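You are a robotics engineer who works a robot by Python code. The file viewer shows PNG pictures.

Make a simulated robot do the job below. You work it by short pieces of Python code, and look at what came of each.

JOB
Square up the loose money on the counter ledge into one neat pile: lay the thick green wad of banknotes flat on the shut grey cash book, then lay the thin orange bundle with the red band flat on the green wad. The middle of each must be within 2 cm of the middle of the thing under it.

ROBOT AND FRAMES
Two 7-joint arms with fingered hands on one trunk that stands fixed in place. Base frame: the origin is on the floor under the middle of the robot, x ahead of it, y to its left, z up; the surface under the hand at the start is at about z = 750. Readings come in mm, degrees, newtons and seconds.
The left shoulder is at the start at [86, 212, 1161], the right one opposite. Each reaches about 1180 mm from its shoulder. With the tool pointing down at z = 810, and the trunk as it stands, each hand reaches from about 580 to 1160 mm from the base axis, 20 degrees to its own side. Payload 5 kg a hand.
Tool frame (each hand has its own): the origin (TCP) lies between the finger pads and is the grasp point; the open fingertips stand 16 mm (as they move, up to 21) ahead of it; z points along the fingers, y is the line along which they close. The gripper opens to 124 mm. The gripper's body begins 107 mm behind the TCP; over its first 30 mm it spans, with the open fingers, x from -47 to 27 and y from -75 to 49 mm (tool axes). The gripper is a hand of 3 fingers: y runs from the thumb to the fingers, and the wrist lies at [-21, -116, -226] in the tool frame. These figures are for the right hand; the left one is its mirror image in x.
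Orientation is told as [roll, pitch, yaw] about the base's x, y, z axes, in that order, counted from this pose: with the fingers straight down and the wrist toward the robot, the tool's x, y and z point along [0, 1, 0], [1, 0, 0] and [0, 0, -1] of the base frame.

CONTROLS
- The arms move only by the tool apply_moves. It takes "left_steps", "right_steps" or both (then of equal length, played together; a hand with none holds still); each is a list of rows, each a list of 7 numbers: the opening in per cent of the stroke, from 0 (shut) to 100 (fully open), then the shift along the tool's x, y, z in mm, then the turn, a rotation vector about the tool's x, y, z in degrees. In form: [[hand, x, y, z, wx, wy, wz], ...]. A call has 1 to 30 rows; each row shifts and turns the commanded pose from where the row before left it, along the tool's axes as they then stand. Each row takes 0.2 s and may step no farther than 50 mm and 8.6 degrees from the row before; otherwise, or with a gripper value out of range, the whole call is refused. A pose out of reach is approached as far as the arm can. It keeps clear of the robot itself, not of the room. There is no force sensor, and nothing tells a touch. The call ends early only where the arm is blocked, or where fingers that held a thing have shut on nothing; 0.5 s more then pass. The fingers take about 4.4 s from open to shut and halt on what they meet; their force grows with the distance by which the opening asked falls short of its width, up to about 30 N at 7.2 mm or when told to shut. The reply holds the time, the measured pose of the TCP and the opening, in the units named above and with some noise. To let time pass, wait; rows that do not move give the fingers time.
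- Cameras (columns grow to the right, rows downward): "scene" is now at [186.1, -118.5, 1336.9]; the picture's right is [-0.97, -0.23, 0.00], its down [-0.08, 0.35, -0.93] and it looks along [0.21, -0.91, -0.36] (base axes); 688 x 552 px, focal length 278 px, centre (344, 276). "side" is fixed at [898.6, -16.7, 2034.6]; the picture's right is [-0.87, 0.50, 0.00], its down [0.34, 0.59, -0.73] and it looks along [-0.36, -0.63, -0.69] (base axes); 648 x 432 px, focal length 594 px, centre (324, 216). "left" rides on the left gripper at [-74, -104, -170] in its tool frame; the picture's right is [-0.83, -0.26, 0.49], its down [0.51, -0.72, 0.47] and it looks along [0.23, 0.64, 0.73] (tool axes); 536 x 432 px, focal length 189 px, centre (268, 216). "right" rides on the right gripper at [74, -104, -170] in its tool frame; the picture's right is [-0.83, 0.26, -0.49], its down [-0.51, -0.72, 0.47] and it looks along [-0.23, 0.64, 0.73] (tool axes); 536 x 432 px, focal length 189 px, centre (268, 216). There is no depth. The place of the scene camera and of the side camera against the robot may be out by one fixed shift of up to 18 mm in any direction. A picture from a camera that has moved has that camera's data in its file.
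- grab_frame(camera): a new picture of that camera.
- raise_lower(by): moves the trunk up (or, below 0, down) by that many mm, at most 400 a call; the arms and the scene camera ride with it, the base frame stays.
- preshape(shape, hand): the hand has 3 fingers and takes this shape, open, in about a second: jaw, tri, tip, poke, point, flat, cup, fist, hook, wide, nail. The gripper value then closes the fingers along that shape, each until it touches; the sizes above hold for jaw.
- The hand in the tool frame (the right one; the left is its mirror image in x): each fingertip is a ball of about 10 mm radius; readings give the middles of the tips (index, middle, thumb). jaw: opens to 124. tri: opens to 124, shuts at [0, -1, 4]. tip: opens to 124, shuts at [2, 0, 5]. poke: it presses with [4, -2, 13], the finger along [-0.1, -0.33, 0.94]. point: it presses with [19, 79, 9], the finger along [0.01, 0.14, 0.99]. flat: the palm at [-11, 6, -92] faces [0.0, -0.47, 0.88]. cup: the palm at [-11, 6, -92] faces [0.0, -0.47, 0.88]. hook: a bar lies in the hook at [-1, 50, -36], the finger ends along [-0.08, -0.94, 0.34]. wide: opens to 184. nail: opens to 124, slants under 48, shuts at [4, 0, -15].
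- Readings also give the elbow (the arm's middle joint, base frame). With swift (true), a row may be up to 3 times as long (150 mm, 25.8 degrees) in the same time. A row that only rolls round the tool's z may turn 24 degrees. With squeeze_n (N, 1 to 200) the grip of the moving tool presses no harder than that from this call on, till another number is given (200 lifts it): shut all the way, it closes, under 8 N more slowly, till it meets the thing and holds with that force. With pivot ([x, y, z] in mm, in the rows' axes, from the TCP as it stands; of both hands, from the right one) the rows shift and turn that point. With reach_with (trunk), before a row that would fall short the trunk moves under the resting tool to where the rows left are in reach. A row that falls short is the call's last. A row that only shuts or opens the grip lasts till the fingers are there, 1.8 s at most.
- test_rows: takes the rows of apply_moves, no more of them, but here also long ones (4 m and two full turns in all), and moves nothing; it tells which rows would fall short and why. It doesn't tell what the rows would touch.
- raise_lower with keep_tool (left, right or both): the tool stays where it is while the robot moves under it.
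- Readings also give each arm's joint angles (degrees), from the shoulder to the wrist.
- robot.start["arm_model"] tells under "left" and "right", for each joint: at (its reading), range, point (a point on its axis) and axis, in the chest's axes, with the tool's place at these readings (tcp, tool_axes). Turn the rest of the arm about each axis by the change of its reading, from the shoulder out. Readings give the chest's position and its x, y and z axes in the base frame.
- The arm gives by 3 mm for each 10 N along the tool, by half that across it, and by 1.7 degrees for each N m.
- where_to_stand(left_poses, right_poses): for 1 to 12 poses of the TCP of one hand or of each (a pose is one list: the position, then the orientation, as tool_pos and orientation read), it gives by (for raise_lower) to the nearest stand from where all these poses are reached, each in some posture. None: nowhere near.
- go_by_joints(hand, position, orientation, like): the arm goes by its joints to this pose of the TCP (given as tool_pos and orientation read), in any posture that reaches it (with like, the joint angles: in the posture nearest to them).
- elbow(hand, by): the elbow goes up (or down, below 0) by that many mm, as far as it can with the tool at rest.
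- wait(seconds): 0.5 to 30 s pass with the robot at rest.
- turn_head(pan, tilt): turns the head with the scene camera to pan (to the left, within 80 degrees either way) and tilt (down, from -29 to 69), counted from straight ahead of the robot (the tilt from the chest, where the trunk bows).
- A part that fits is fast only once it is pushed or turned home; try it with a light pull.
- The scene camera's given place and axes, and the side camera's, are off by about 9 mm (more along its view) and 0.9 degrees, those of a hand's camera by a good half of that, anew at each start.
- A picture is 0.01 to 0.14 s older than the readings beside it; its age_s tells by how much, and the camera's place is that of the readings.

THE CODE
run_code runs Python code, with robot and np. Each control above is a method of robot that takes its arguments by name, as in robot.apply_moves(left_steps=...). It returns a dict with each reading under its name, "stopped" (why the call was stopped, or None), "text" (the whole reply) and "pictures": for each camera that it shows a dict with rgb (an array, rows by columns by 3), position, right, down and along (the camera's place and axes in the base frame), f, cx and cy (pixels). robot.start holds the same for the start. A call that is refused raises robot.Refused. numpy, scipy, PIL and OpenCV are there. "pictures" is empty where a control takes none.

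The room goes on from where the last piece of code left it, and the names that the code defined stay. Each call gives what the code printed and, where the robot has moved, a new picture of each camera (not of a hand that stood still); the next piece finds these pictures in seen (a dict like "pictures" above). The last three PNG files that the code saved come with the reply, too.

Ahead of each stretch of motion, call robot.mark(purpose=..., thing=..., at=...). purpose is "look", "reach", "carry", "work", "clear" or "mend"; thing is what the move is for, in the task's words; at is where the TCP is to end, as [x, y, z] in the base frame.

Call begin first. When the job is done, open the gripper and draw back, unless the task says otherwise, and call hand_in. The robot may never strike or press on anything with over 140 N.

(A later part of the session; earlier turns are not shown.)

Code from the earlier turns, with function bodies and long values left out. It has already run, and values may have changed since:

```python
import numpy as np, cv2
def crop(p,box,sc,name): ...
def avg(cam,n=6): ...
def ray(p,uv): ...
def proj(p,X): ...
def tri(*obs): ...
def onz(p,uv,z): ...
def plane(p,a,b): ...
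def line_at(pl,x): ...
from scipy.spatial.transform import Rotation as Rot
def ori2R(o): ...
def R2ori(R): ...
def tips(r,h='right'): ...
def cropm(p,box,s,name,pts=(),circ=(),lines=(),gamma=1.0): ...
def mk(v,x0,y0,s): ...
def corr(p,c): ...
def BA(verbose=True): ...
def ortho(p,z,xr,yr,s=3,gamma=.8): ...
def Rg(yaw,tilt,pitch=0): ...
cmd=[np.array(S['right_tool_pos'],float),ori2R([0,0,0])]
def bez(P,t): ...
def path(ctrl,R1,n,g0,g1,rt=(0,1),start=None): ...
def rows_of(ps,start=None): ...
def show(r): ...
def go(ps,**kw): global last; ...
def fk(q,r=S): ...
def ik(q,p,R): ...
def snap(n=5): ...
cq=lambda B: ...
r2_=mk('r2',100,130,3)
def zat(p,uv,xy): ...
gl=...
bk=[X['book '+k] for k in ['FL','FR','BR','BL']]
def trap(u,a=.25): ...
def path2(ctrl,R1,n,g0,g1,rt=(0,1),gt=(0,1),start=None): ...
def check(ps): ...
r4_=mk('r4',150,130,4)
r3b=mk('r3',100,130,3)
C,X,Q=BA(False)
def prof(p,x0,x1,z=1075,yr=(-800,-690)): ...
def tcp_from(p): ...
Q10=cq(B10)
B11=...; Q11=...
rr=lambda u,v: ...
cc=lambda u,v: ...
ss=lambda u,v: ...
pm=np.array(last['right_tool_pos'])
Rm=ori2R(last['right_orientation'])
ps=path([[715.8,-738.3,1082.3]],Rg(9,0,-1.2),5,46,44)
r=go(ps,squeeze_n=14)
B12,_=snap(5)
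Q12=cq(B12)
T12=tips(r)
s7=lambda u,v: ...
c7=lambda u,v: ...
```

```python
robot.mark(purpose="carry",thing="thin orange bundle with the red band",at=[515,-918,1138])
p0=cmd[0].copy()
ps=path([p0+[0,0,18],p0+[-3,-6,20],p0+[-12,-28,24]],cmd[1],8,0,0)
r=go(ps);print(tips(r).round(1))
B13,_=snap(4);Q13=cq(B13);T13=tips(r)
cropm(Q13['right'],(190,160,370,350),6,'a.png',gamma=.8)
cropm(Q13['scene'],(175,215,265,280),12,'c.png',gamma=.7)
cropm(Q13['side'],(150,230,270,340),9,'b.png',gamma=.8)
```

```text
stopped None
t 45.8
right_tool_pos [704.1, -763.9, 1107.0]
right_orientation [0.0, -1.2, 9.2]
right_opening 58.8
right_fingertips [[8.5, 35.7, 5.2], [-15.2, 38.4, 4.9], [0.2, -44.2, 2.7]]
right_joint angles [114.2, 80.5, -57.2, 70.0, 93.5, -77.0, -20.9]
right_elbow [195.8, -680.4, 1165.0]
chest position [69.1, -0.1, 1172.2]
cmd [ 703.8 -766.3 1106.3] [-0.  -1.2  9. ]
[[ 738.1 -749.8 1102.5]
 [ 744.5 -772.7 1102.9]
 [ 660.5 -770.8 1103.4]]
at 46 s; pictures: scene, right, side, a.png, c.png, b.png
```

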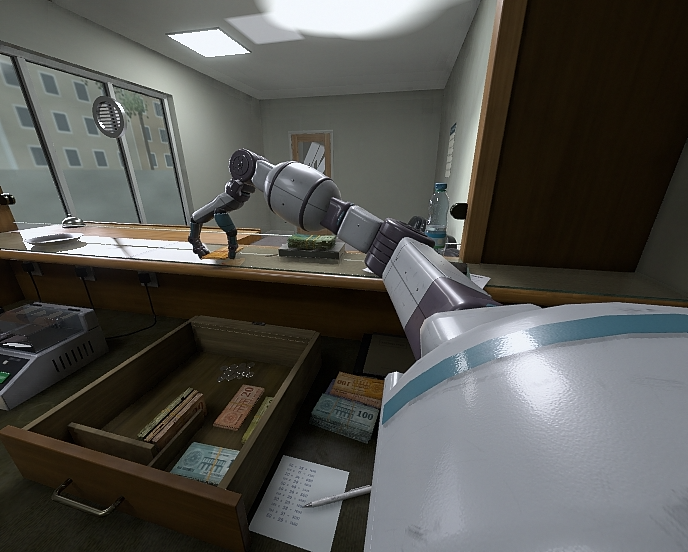

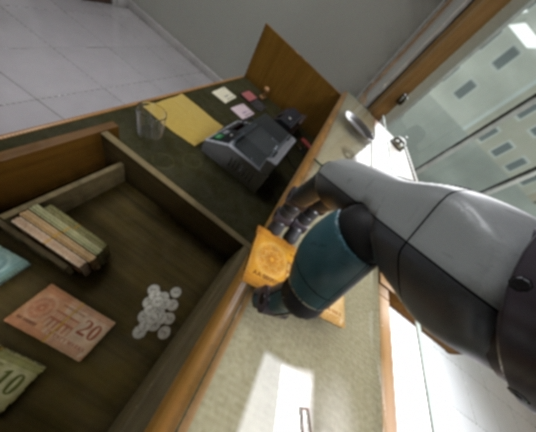

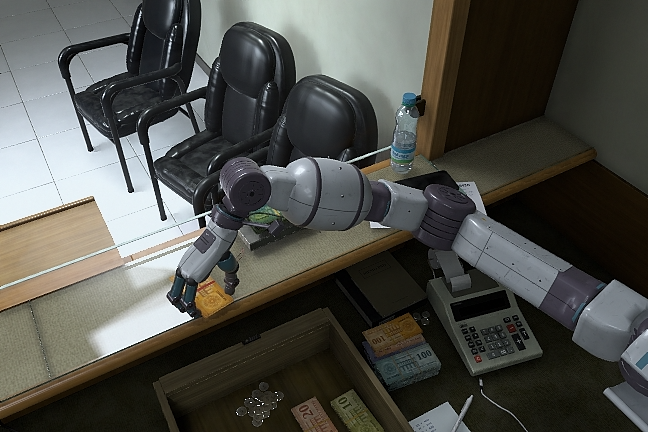

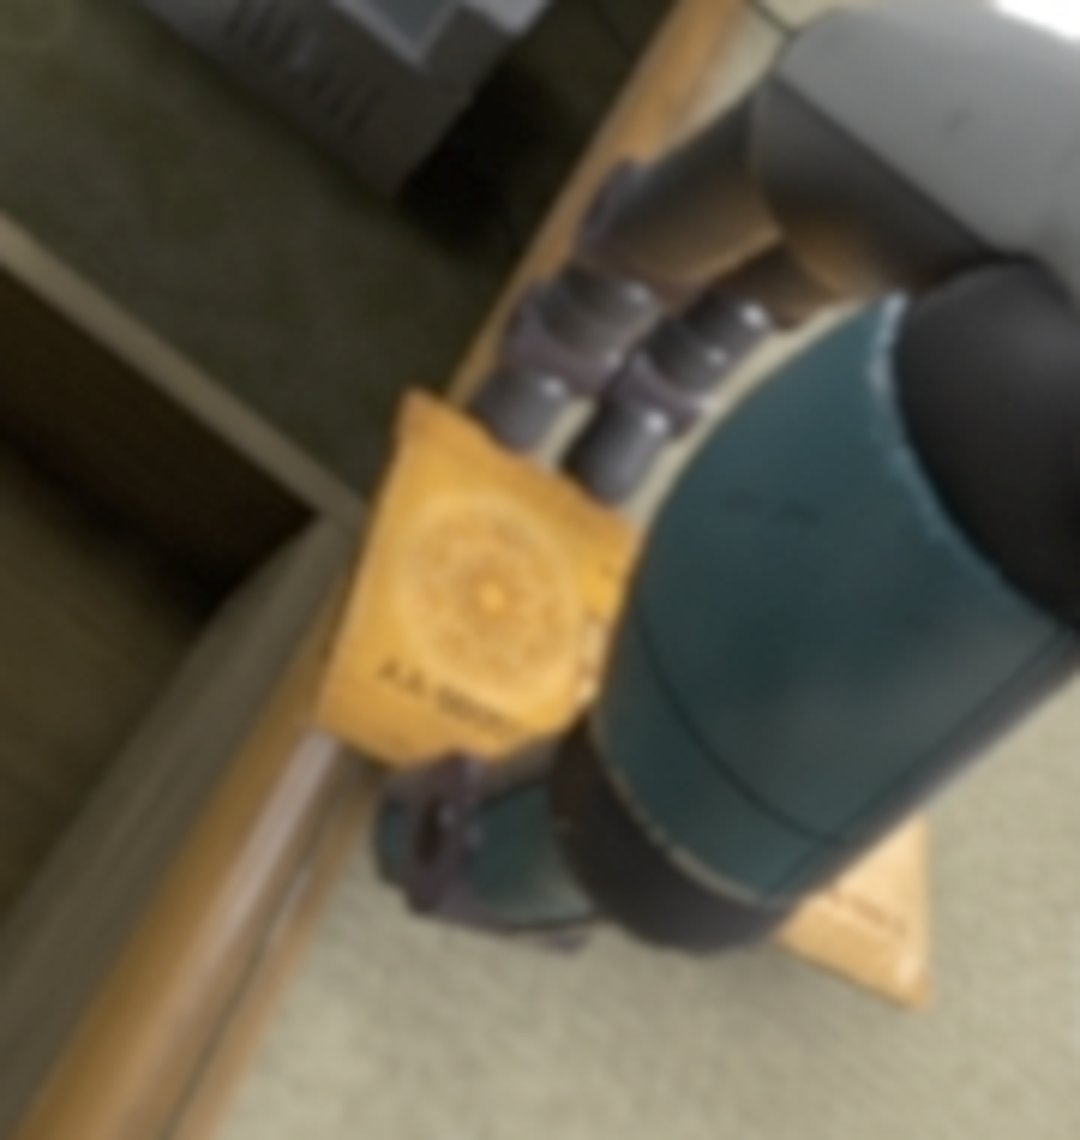

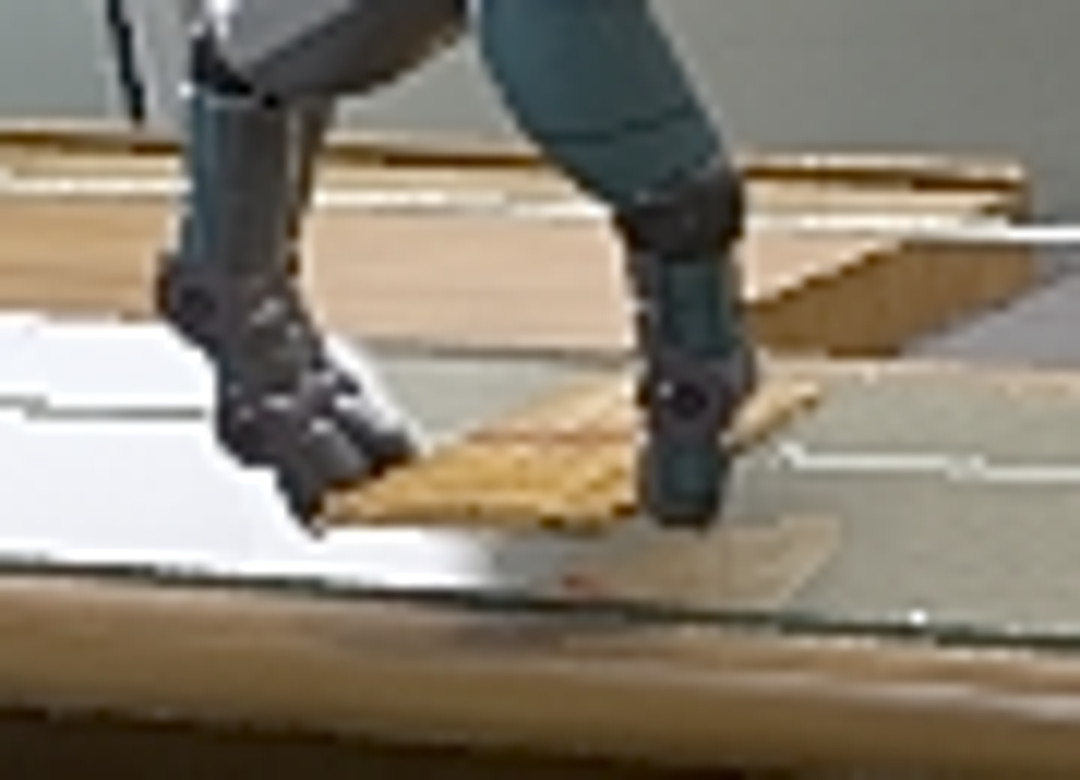

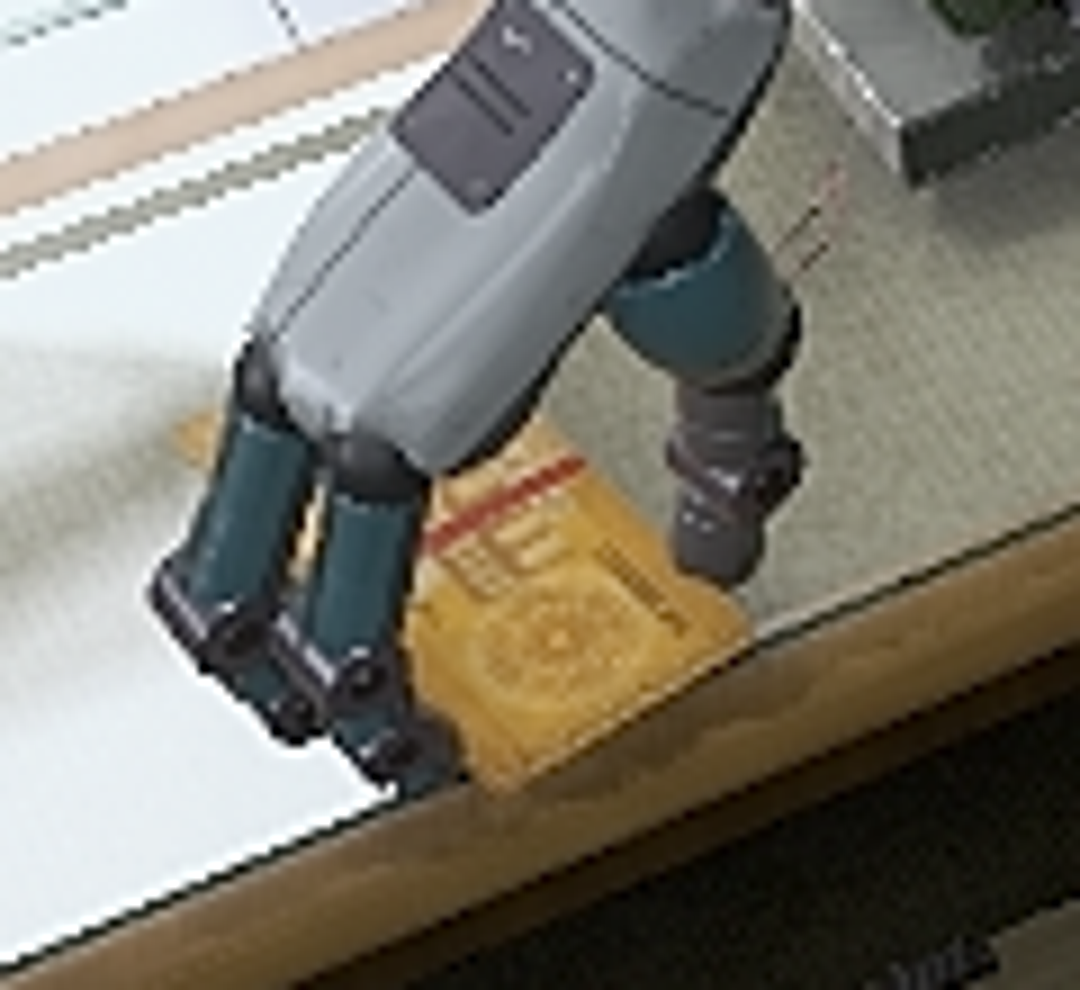

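```python
def totool(P_,r):return (ori2R(r['right_orientation']).T@(P_-np.array(r['right_tool_pos']))).round(1)
rr=lambda u,v:(Q13['right'],(190+u/6,160+v/6));cc=lambda u,v:(Q13['scene'],(175+u/12,215+v/12));ss=lambda u,v:(Q13['side'],(150+u/9,230+v/9))
print(tcp_from(B13['right']))
for nm,ob in dict(FL=[rr(410,390),ss(495,795),cc(325,518)],FR=[rr(308,720),ss(757,625),cc(600,515)],BR=[rr(927,1003),cc(822,385)],BL=[ss(172,428),cc(590,376)],rose=[rr(493,597),ss(557,638)],
   PIPi=[ss(358,675),cc(262,315),rr(598,222)],PIPm=[ss(232,632),cc(188,297)],DIPi=[ss(397,745),rr(515,325)],DIPm=[ss(290,712),cc(243,425)]).items():
    P_,e=tri(*ob);print(nm,P_,e,totool(P_,last))
a=cv2.cvtColor(B13['right']['rgb'],cv2.COLOR_RGB2LAB)[305:332,328:350,2].astype(np.float32);b=cv2.cvtColor(seen['right']['rgb'],cv2.COLOR_RGB2LAB)[305:332,328:350,2].astype(np.float32)
print(cv2.findTransformECC(a,b,np.eye(2,3,dtype=np.float32),cv2.MOTION_TRANSLATION))
gl=[plane(Q['side'],(0,289),(391,147)),plane(Q['scene'],(180,210+122/6),(400,210+184/6)),plane(Q['r2'],r2_(817,430)[1],r2_(831,900)[1]),plane(Q['r3'],r3b(611,600)[1],r3b(575,900)[1]),plane(Q['r4'],r4_(330,3)[1],r4_(640,153)[1])]
for x in (400,500,600): print('glass',line_at(gl,x))
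print('glass faces',[onz(Q['r3'],r3b(u,900)[1],1113).round(1) for u in(564,586)])
bk=[X['book '+k] for k in ['FL','FR','BR','BL']];print('book',np.mean(bk,0))
wp=[onz(*s7(*uv),1126) for uv in[(327,470),(797,255),(650,98),(190,305)]];print(np.round(wp,1),np.mean(wp,0))
```

```text
(array([ 704.1, -768.1, 1106.8]), array([ 0.2, -1.1,  9.1]))
FL [ 728.2 -733.  1101.2] [2.1, 1.6, 2.6] [26.6 28.6  6.4]
FR [ 661.8 -745.  1103.2] [0.9, 1.1, 0.4] [ 25.4 -38.8   3. ]
BR [ 690.  -882.2 1095.7] [0.2, 0.2] [-114.5  -33.1   10.6]
BL [ 753.8 -873.1 1096.7] [0.2, 0.2] [-115.7   31.4   11. ]
rose [ 701.4 -765.  1102.2] [0.9, 0.9] [-0.7 -2.9  4.7]
PIPi [ 747.1 -741.6 1146. ] [3.6, 6.7, 5.3] [ 15.1  46.8 -38. ]
PIPm [ 771.7 -762.2 1146.4] [3.5, 3.5] [ -9.1  67.8 -38. ]
DIPi [ 745.4 -740.7 1118.4] [1.8, 1.8] [ 16.3  44.7 -10.5]
DIPm [ 763.9 -761.8 1115.6] [2.9, 2.9] [-7.5 59.5 -7.4]
Traceback (most recent call last):
  File "code31", line 9, in <module>
    print(cv2.findTransformECC(a,b,np.eye(2,3,dtype=np.float32),cv2.MOTION_TRANSLATION))
          ~~~~~~~~~~~~~~~~~~~~^^^^^^^^^^^^^^^^^^^^^^^^^^^^^^^^^^^^^^^^^^^^^^^^^^^^^^^^^
cv2.error: OpenCV(4.12.0) /io/opencv/modules/video/src/ecc.cpp:574: error: (-7:Iterations do not converge) NaN encountered. in function 'findTransformECC'
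at 46 s; pictures: none, as the robot has not moved
```

```python
gl=[plane(Q['side'],(0,289),(391,147)),plane(Q['scene'],(180,210+122/6),(400,210+184/6)),plane(Q['r2'],r2_(817,430)[1],r2_(831,900)[1]),plane(Q['r3'],r3b(611,600)[1],r3b(575,900)[1]),plane(Q['r4'],r4_(330,3)[1],r4_(640,153)[1])]
for x in (400,500,600): print('glass',line_at(gl,x))
print('glass faces',[onz(Q['r3'],r3b(u,900)[1],1113).round(1) for u in(564,586)])
bk=[X['book '+k] for k in ['FL','FR','BR','BL']];print('book',np.mean(bk,0))
wp=[onz(*s7(*uv),1126) for uv in[(327,470),(797,255),(650,98),(190,305)]];print(np.round(wp,1),np.mean(wp,0))
pm=np.array(last['right_tool_pos']);Rm=ori2R(last['right_orientation'])
o,d=ray(*cc(157,290));ol,dl=Rm.T@(o-pm),Rm.T@d
for x0 in(-4,-10,-16):print('outer PIP',(ol+dl*(x0-ol[0])/dl[0]).round(1))
o,d=ray(*ss(232,632));ol,dl=Rm.T@(o-pm),Rm.T@d
for x0 in(-4,-10,-16):print('PIP centre',(ol+dl*(x0-ol[0])/dl[0]).round(1))
BU=np.array([[26,29,9],[25,-38,7],[-115,-34,15],[-115,32,15]]);PIP=np.array([-16,70,-42])
for pitch in(-1,-5,-8,-12):
    R=Rg(-88.5,-2,pitch);bc_=R@BU.mean(0);print(pitch,'centre',bc_.round(1),'knuckle beyond centre',((R@PIP)[1]-12-bc_[1]).round(1),(BU@R.T).round(1).tolist())
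```

```text
glass (array([ 400. , -999. , 1113.3]), array([-0. ,  0. , -0.3, -1. ,  1.3]))
glass (array([ 500. , -996.4, 1114. ]), array([ 1.1, -0.3,  0.6, -3.2,  1.8]))
glass (array([ 600. , -993.9, 1114.8]), array([ 2.2, -0.7,  1.5, -5.4,  2.4]))
glass faces [array([ 352. , -995.5, 1113. ]), array([  353.3, -1005. ,  1113. ])]
book [ 473.27305219 -934.83500412 1098.29441766]
[[ 542.2 -890.3 1126. ]
 [ 403.8 -901.7 1126. ]
 [ 407.1 -975.5 1126. ]
 [ 546.3 -961.8 1126. ]] [ 474.83159969 -932.32832515 1126.        ]
outer PIP [ -4.   74.9 -38.2]
outer PIP [-10.   78.8 -36.6]
outer PIP [-16.   82.7 -35.1]
PIP centre [ -4.   68.3 -48.7]
PIP centre [-10.   66.1 -41.4]
PIP centre [-16.   64.  -34.1]
-1 centre [-44.4   1.4 -13.1] knuckle beyond centre -83.1 [[27.1, -28.4, -7.6], [24.2, 38.5, -6.8], [-115.2, 30.7, -19.6], [-113.5, -35.3, -18.4]]
-5 centre [-44.3   0.4 -13.2] knuckle beyond centre -79.0 [[27.1, -28.9, -5.5], [24.2, 38.0, -9.4], [-115.2, 29.2, -21.9], [-113.5, -36.5, -16.1]]
-8 centre [-44.3  -0.3 -13.3] knuckle beyond centre -75.7 [[27.1, -29.1, -4.0], [24.3, 37.4, -11.4], [-115.2, 28.0, -23.6], [-113.5, -37.3, -14.4]]
-12 centre [-44.3  -1.2 -13.3] knuckle beyond centre -71.1 [[27.1, -29.3, -1.9], [24.3, 36.5, -13.9], [-115.1, 26.3, -25.7], [-113.4, -38.2, -11.9]]
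at 46 s; pictures: none, as the robot has not moved
```

```python
Rf=Rg(-88,0,-20)@Rot.from_rotvec([0,-2.5,0],degrees=True).as_matrix()
print((BU@Rf.T).round(1),R2ori(Rf))
KP=np.array([[-16,68,-42],[-16,60,-10],[-16,38,5],[8,36,5],[0,-44,3]]);KR=np.array([12,10,10,10,10])
def check2(ps):
    for (p,R,g),row in zip(ps,rows_of(ps)):
        Bq=p+BU@R.T;K=p+KP@R.T
        print(p.round(),R2ori(R).round(),'bundle min',Bq.min(0).round(),'com',Bq.mean(0).round(),'knuckle y',(K[:,1]-KR).min().round(),'step',np.linalg.norm(row[1:4]).round(),np.linalg.norm(row[4:]).round(1))
ps=path2([[690,-795,1175],[560,-850,1200],[519,-908,1163]],Rf,22,0,0,rt=(.08,.95))
check2(ps);print(robot.test_rows(right_steps=rows_of(ps+[(np.array([519,-921,1147.]),Rf,0)]))['text'])
```

```text
[[  26.6  -29.8    0.4]
 [  23.5   33.8  -20.6]
 [-116.5   24.5  -21. ]
 [-114.3  -37.5    1.6]] [ -2.5 -20.  -88. ]
[ 704. -767. 1108.] [ 0. -1.  9.] bundle min [ 662. -886. 1092.] com [ 708. -811. 1096.] knuckle y -787.0 step 1.0 0.0
[ 703. -768. 1111.] [-0. -1.  9.] bundle min [ 661. -887. 1095.] com [ 707. -813. 1100.] knuckle y -788.0 step 4.0 0.0
[ 701. -771. 1117.] [-0. -1.  8.] bundle min [ 660. -890. 1101.] com [ 704. -816. 1105.] knuckle y -792.0 step 7.0 1.1
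[ 697. -775. 1124.] [-1. -2.  5.] bundle min [ 657. -893. 1109.] com [ 699. -820. 1113.] knuckle y -797.0 step 9.0 2.5
[ 692. -780. 1132.] [-1. -2.  2.] bundle min [ 653. -896. 1119.] com [ 691. -825. 1122.] knuckle y -805.0 step 11.0 3.9
[ 684. -786. 1141.] [-2. -3. -4.] bundle min [ 644. -903. 1129.] com [ 679. -831. 1131.] knuckle y -816.0 step 13.0 5.4
[ 674. -793. 1150.] [ -3.  -4. -10.] bundle min [ 621. -912. 1139.] com [ 664. -837. 1141.] knuckle y -830.0 step 15.0 6.7
[ 662. -801. 1158.] [ -4.  -5. -17.] bundle min [ 597. -921. 1146.] com [ 647. -844. 1149.] knuckle y -844.0 step 16.0 6.9
[ 649. -809. 1165.] [ -5.  -7. -23.] bundle min [ 572. -929. 1152.] com [ 629. -851. 1157.] knuckle y -858.0 step 18.0 6.9
[ 634. -819. 1171.] [ -5.  -8. -30.] bundle min [ 547. -935. 1156.] com [ 610. -857. 1163.] knuckle y -872.0 step 18.0 6.9
[ 618. -828. 1175.] [ -5. -10. -37.] bundle min [ 523. -940. 1160.] com [ 590. -864. 1168.] knuckle y -885.0 step 19.0 6.9
[ 603. -838. 1178.] [ -6. -11. -43.] bundle min [ 500. -944. 1162.] com [ 571. -870. 1171.] knuckle y -899.0 step 19.0 6.9
[ 588. -848. 1180.] [ -6. -13. -50.] bundle min [ 478. -947. 1162.] com [ 552. -876. 1172.] knuckle y -911.0 step 18.0 6.9
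[ 573. -858. 1180.] [ -5. -14. -57.] bundle min [ 459. -948. 1162.] com [ 535. -882. 1172.] knuckle y -923.0 step 18.0 6.9
[ 560. -868. 1179.] [ -5. -15. -64.] bundle min [ 442. -948. 1160.] com [ 519. -887. 1171.] knuckle y -934.0 step 16.0 6.9
[ 549. -877. 1177.] [ -5. -17. -70.] bundle min [ 429. -946. 1157.] com [ 506. -892. 1169.] knuckle y -943.0 step 15.0 6.9
[ 539. -886. 1174.] [ -4. -18. -77.] bundle min [ 419. -944. 1154.] com [ 495. -896. 1165.] knuckle y -951.0 step 13.0 6.3
[ 531. -893. 1171.] [ -3. -19. -82.] bundle min [ 413. -942. 1151.] com [ 486. -900. 1162.] knuckle y -958.0 step 11.0 4.9
[ 526. -900. 1168.] [ -3. -20. -85.] bundle min [ 408. -942. 1147.] com [ 481. -904. 1158.] knuckle y -964.0 step 9.0 3.5
[ 522. -904. 1165.] [ -3. -20. -87.] bundle min [ 405. -943. 1145.] com [ 477. -907. 1156.] knuckle y -968.0 step 7.0 2.0
[ 520. -907. 1164.] [ -2. -20. -88.] bundle min [ 403. -945. 1143.] com [ 475. -909. 1154.] knuckle y -970.0 step 4.0 0.6
[ 519. -908. 1163.] [ -2. -20. -88.] bundle min [ 403. -945. 1142.] com [ 474. -910. 1153.] knuckle y -971.0 step 1.0 0.0
every row is in reach
right fingertips at the last pose, as now bent (base frame): [[529.0, -955.0, 1154.0], [505.0, -957.0, 1155.0], [517.0, -879.0, 1128.0]]
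at 46 s; pictures: scene, side
```

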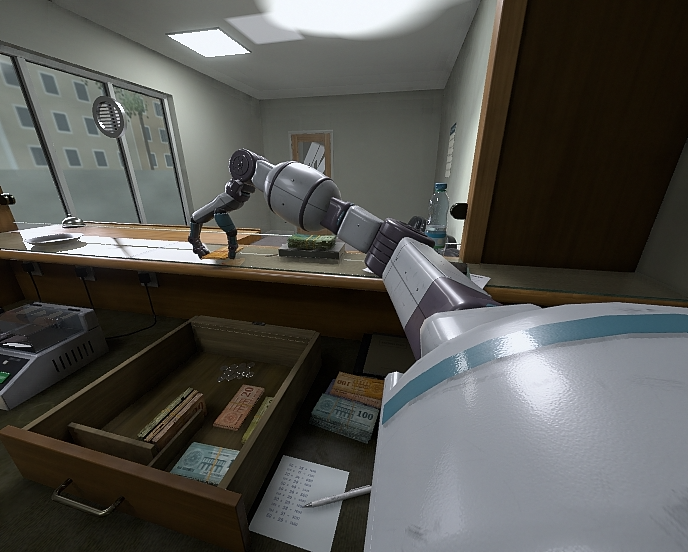

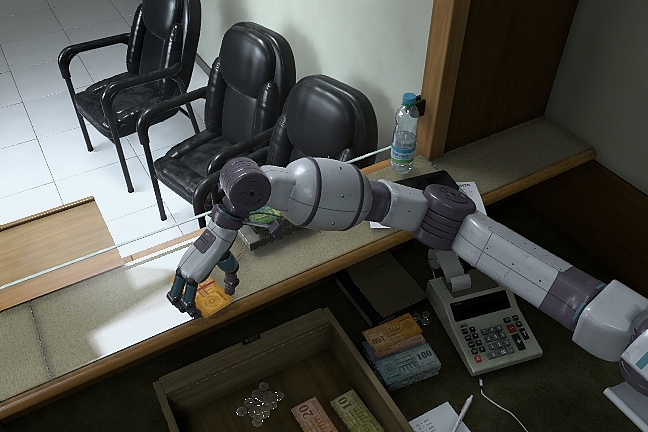

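```python
robot.mark(purpose="carry",thing="thin orange bundle with the red band",at=[519,-921,1145])
r=go(ps);print(tips(r).round(1))
B14,_=snap(4);Q14=cq(B14);T14=tips(r);print(tcp_from(B14['right']))
cropm(Q14['right'],(170,140,390,380),5,'a.png',pts=wp+bk,gamma=.8)
cropm(Q14['scene'],(260,190,360,270),11,'c.png',pts=wp+bk,circ=[(t,10) for t in T14],gamma=.7)
cropm(Q14['side'],(210,150,340,260),8,'b.png',pts=wp+bk,circ=[(t,10) for t in T14],gamma=.8)
```

```text
stopped None
t 50.4
right_tool_pos [518.7, -906.3, 1160.7]
right_orientation [-2.6, -20.1, -87.9]
right_opening 58.8
right_fingertips [[8.5, 35.7, 5.2], [-15.2, 38.4, 4.9], [0.2, -44.2, 2.7]]
right_joint angles [111.3, 94.1, -58.4, 94.4, 33.3, -101.9, 70.5]
right_elbow [87.7, -690.3, 1177.5]
chest position [68.2, 0.2, 1169.6]
cmd [ 519. -908. 1163.] [ -2.5 -20.  -88. ]
[[ 528.2 -941.4 1167.7]
 [ 504.7 -944.3 1169.9]
 [ 517.3 -865.7 1143. ]]
(array([ 515.3, -906.9, 1162.6]), array([ -2.3, -20. , -88. ]))
at 50 s; pictures: scene, right, side, a.png, c.png, b.png
```

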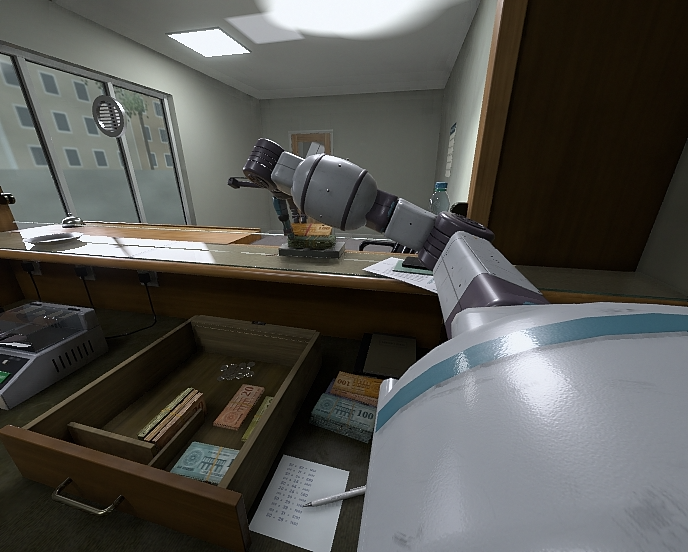

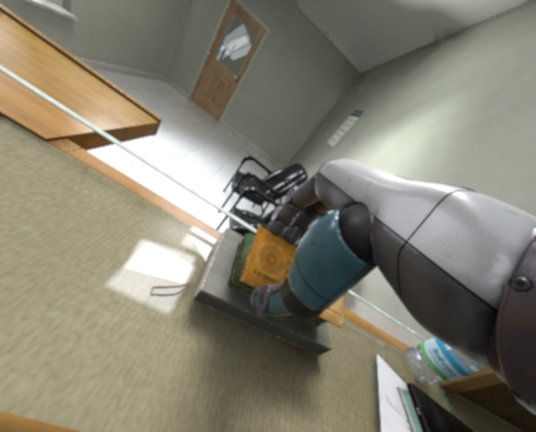

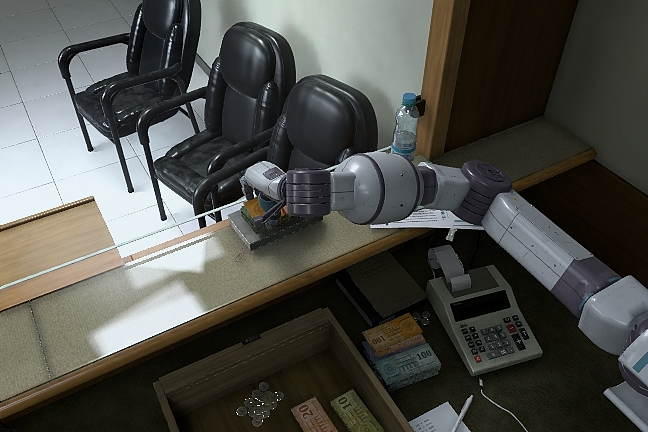

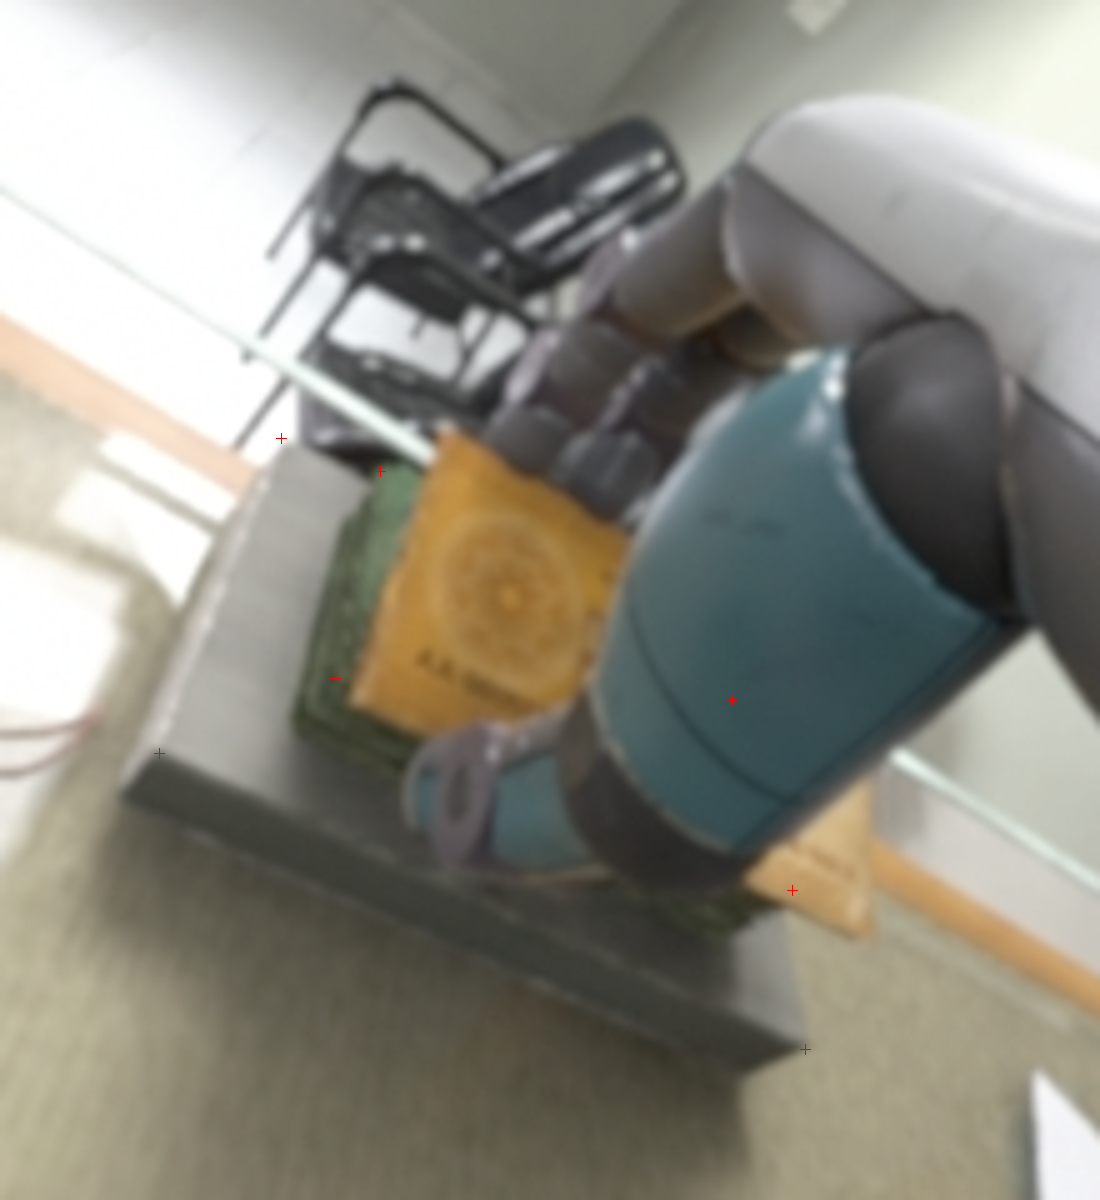

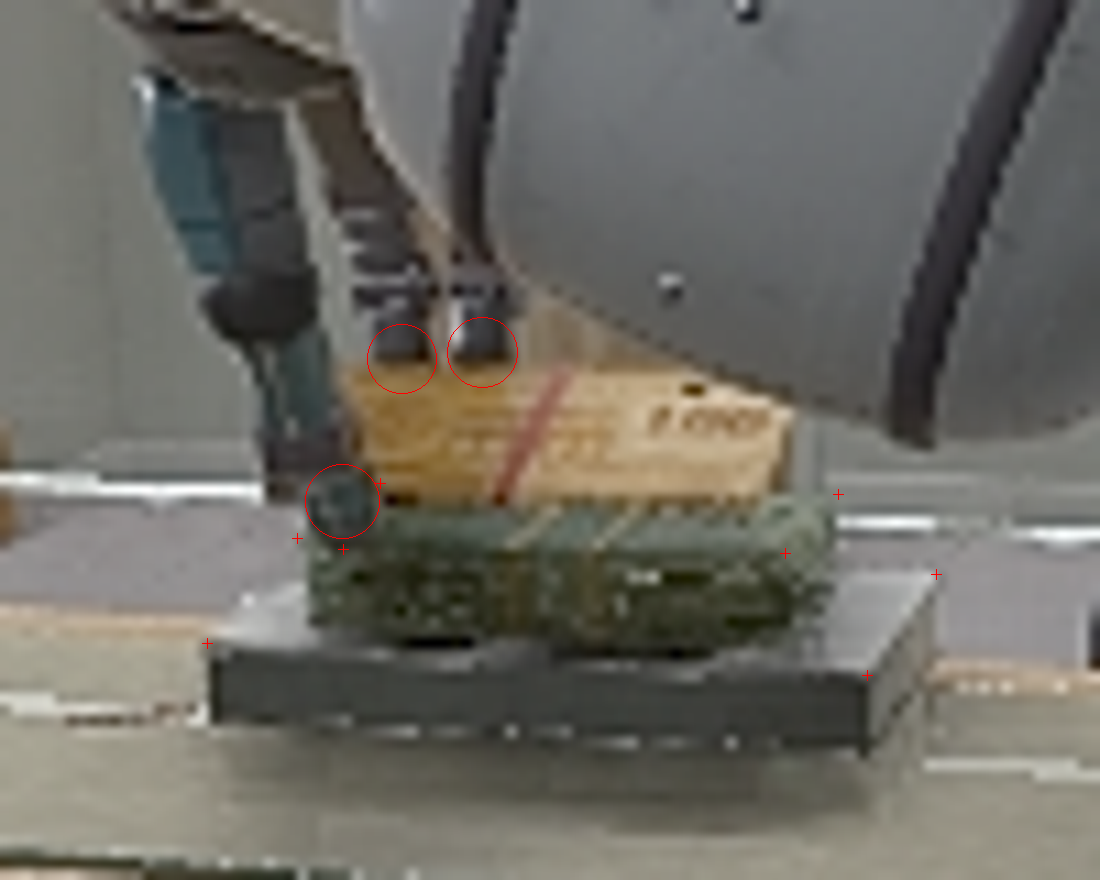

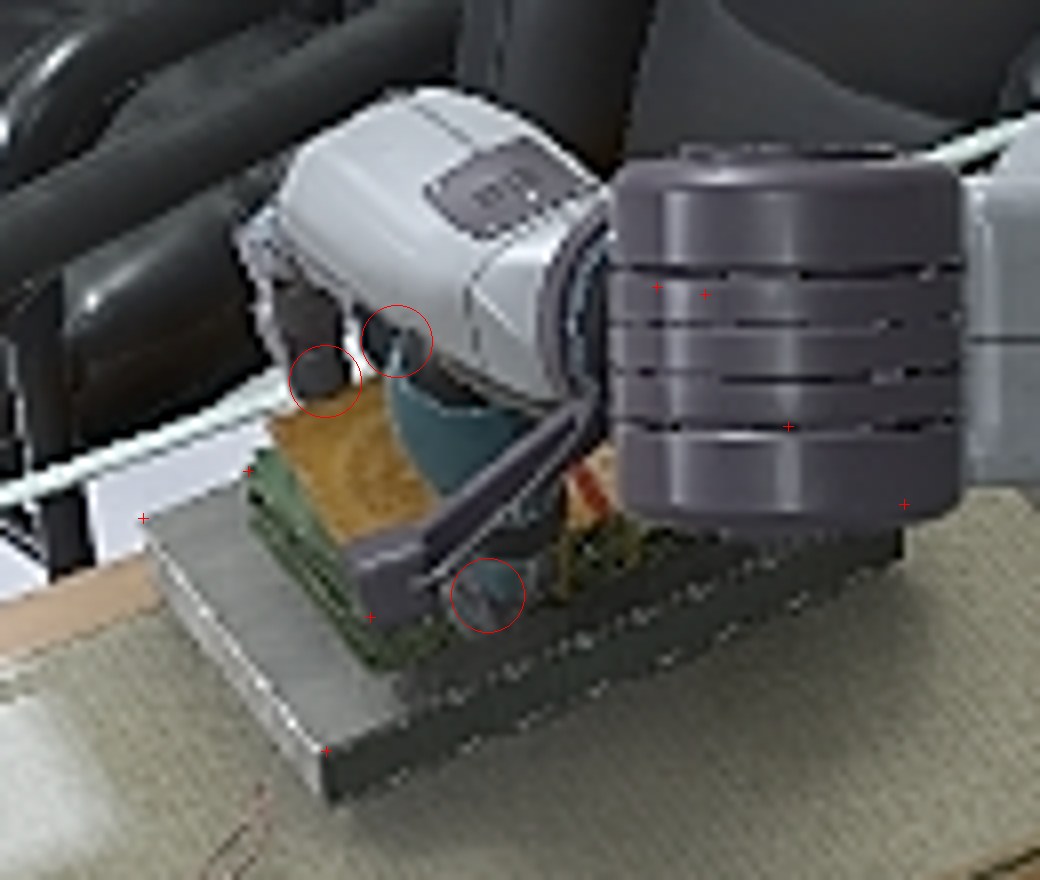

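```python
rr=lambda u,v:(Q14['right'],(170+u/5,140+v/5));cc=lambda u,v:(Q14['scene'],(260+u/11,190+v/11));ss=lambda u,v:(Q14['side'],(210+u/8,150+v/8))
for nm,ob in dict(FL=[rr(443,428),ss(266,420),cc(335,366)],BR=[rr(868,938),cc(778,492)],bandfront=[ss(600,512),cc(503,495)],rose=[rr(511,597),ss(375,472)],th=[ss(484,597),cc(338,497)],idx=[ss(320,378),cc(398,355),rr(520,447)],PIPi=[rr(598,285),ss(256,256)],DIPi=[rr(528,370),ss(272,325)]).items():
    P_,e=tri(*ob);print(nm,P_,e,totool(P_,last))
print('FR',onz(*rr(352,697),1147).round(1))
print('wad bottom',[onz(*rr(*uv),1098.3).round(1) for uv in[(295,735),(400,785),(720,940)]])
gl2=[gl[0],gl[1],plane(Q14['right'],rr(0,188)[1],rr(1100,895)[1]),gl[3]];print(line_at(gl2,480))
```

```text
FL [ 548.  -937.6 1165.1] [0.6, 0.3, 0.6] [28.4 31.9  5.7]
BR [ 401.4 -883.7 1145.5] [1.8, 1.8] [-116.   -30.5   10.3]
bandfront [ 476.1 -879.  1144. ] [0.2, 0.2] [-41.3 -32.8   7.7]
rose [ 534.8 -885.  1178.2] [4.6, 4.6] [ 15.8 -13.4 -24.3]
th [ 518.5 -865.3 1144. ] [0.4, 0.4] [  1.4 -44.2   1.5]
idx [ 529.3 -941.6 1169.1] [0.4, 0.4, 0.6] [ 9.5 36.4  3.9]
PIPi [ 539.9 -950.5 1211.6] [1.0, 1.0] [ 18.1  59.7 -33.2]
DIPi [ 536.2 -956.3 1180.7] [0.3, 0.3] [15.6 54.4 -2.1]
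FR [ 545.9 -869.4 1147. ]
wad bottom [array([ 537.7, -894.6, 1098.3]), array([ 508.3, -896. , 1098.3]), array([ 403.3, -900.2, 1098.3])]
(array([ 480. , -996.5, 1113.3]), array([ 1.7,  0.4, -0.1, -2. ]))
at 50 s; pictures: none, as the robot has not moved
```

```python
robot.mark(purpose="carry",thing="thin orange bundle with the red band",at=[519,-920,1146])
p0=cmd[0].copy()
ps=path([p0+[0,-11,-5],p0+[0,-13,-15]],cmd[1],6,0,0)
r=go(ps);print(tips(r).round(1))
B15,_=snap(4);Q15=cq(B15);T15=tips(r);print(tcp_from(B15['right']))
cropm(Q15['right'],(170,140,390,380),5,'a.png',pts=wp+bk,gamma=.8)
cropm(Q15['scene'],(260,190,360,270),11,'c.png',pts=wp+bk,gamma=.7)
cropm(Q15['side'],(210,150,340,260),8,'b.png',pts=wp+bk,gamma=.8)
```

```text
stopped None
t 52.0
right_tool_pos [517.6, -919.4, 1148.5]
right_orientation [-2.6, -20.1, -87.9]
right_opening 58.7
right_fingertips [[8.5, 35.7, 5.2], [-15.2, 38.4, 4.9], [0.2, -44.2, 2.7]]
right_joint angles [110.2, 94.6, -59.2, 93.1, 33.7, -99.5, 71.1]
right_elbow [80.9, -690.7, 1176.6]
chest position [68.0, 0.7, 1169.7]
cmd [ 519. -921. 1148.] [ -2.5 -20.  -88. ]
[[ 527.1 -954.5 1155.5]
 [ 503.6 -957.4 1157.7]
 [ 516.2 -878.8 1130.8]]
(array([ 515.4, -919. , 1148.7]), array([ -2.4, -20. , -88.1]))
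at 52 s; pictures: scene, right, side, a.png, c.png, b.png
```

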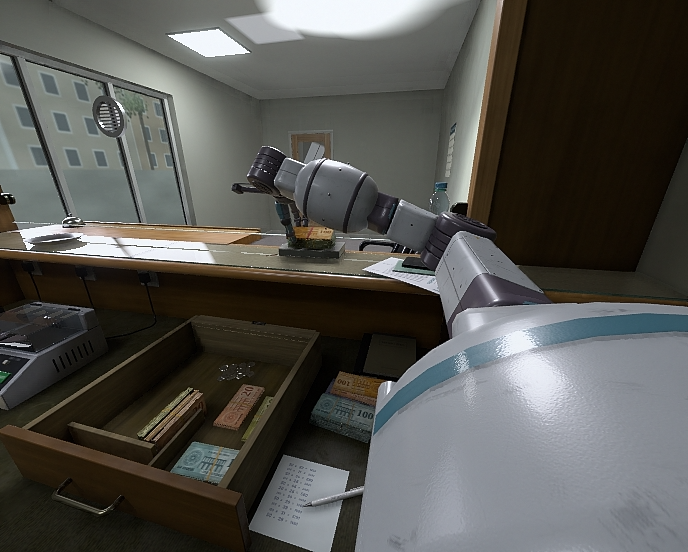

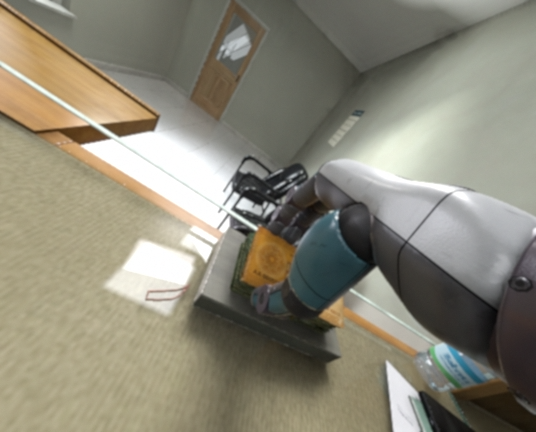

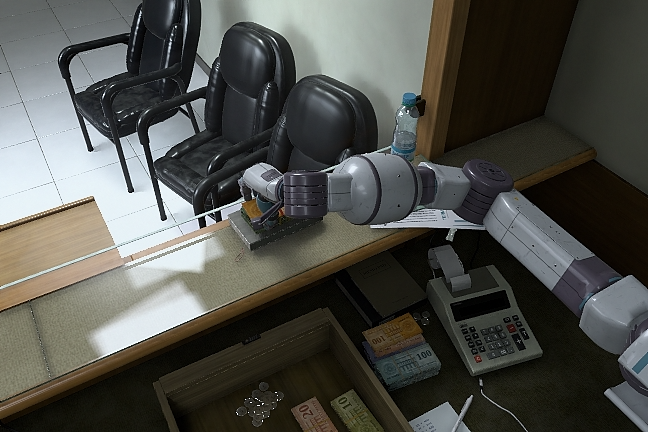

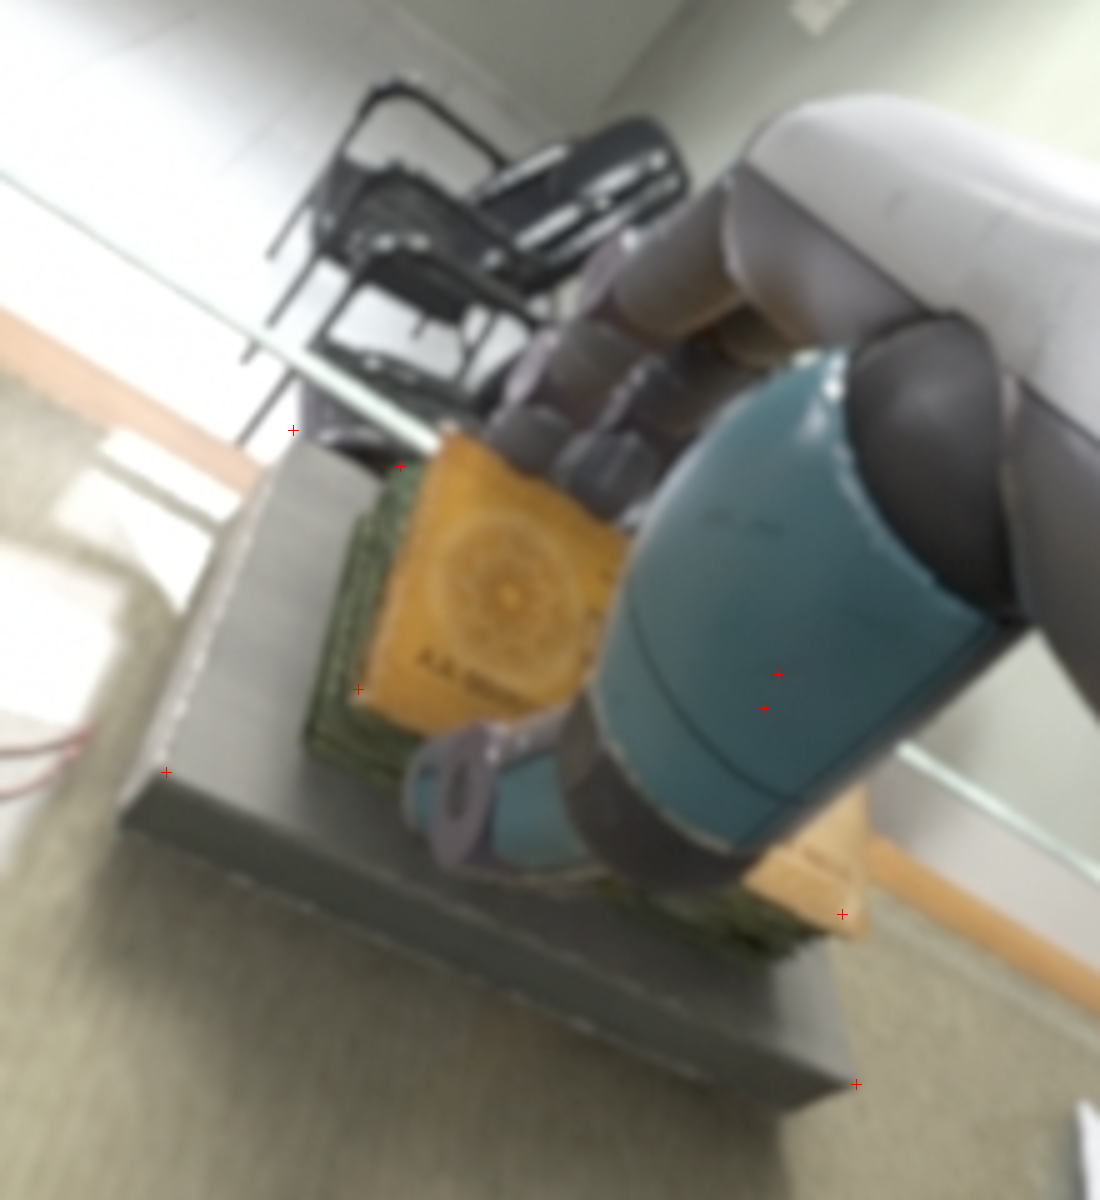

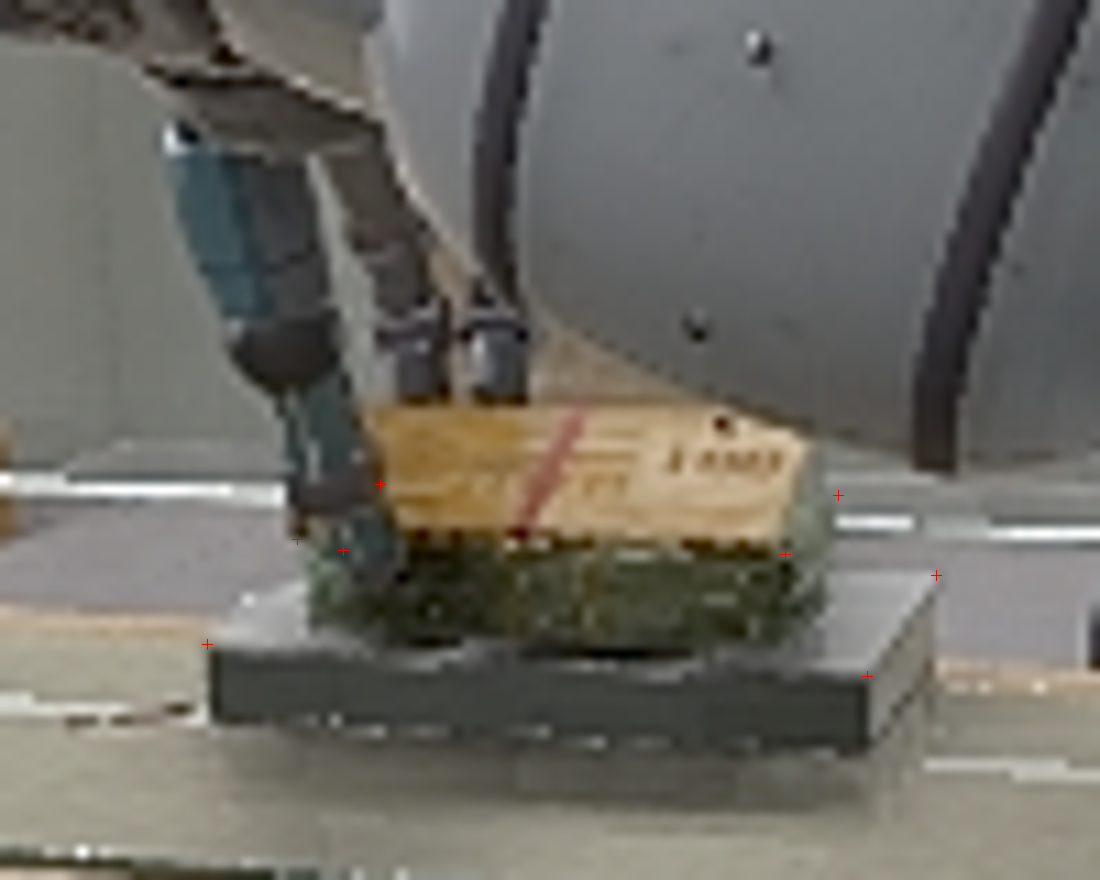

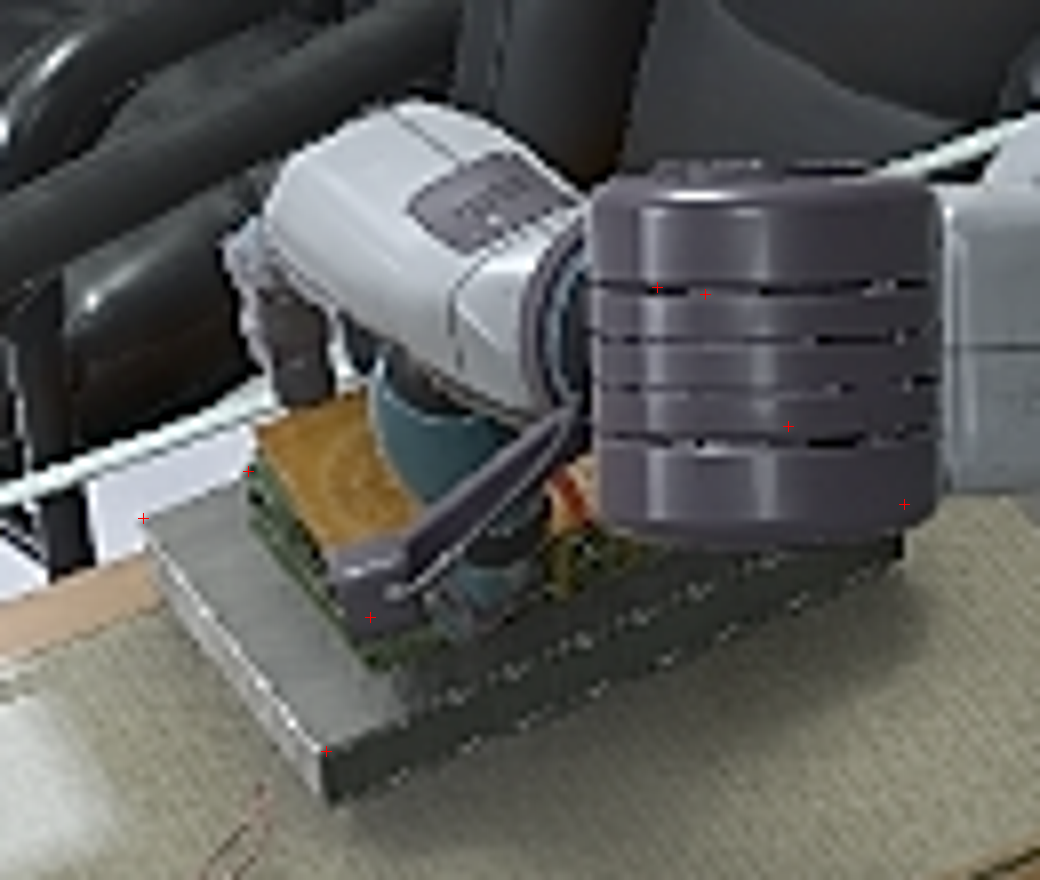

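```python
robot.mark(purpose="clear",thing="thin orange bundle with the red band",at=[518,-919,1146])
p1=cmd[0]+[0,0,-2.8]
ps=[(p1,cmd[1],0),(p1,cmd[1],37.5)]
r=go(ps);print(tips(r).round(1))
B16,_=snap(4);Q16=cq(B16)
cropm(Q16['right'],(170,140,390,380),5,'a.png',pts=wp+bk,gamma=.8)
cropm(Q16['scene'],(260,190,360,270),11,'c.png',pts=wp+bk,gamma=.7)
cropm(Q16['side'],(210,150,340,260),8,'b.png',pts=wp+bk,gamma=.8)
```

```text
stopped None
t 53.4
right_tool_pos [518.6, -918.9, 1144.1]
right_orientation [-2.6, -20.1, -87.9]
right_opening 69.0
right_fingertips [[8.9, 43.0, 5.2], [-15.8, 43.4, 5.0], [0.5, -46.7, 3.4]]
right_joint angles [109.9, 94.7, -59.4, 93.3, 33.8, -99.2, 71.6]
right_elbow [80.2, -693.1, 1178.7]
chest position [68.2, 0.4, 1169.6]
cmd [ 519.  -921.  1145.2] [ -2.5 -20.  -88. ]
[[ 528.8 -960.9 1153.6]
 [ 504.1 -961.7 1155. ]
 [ 517.4 -876.2 1124.8]]
at 53 s; pictures: scene, right, side, a.png, c.png, b.png
```

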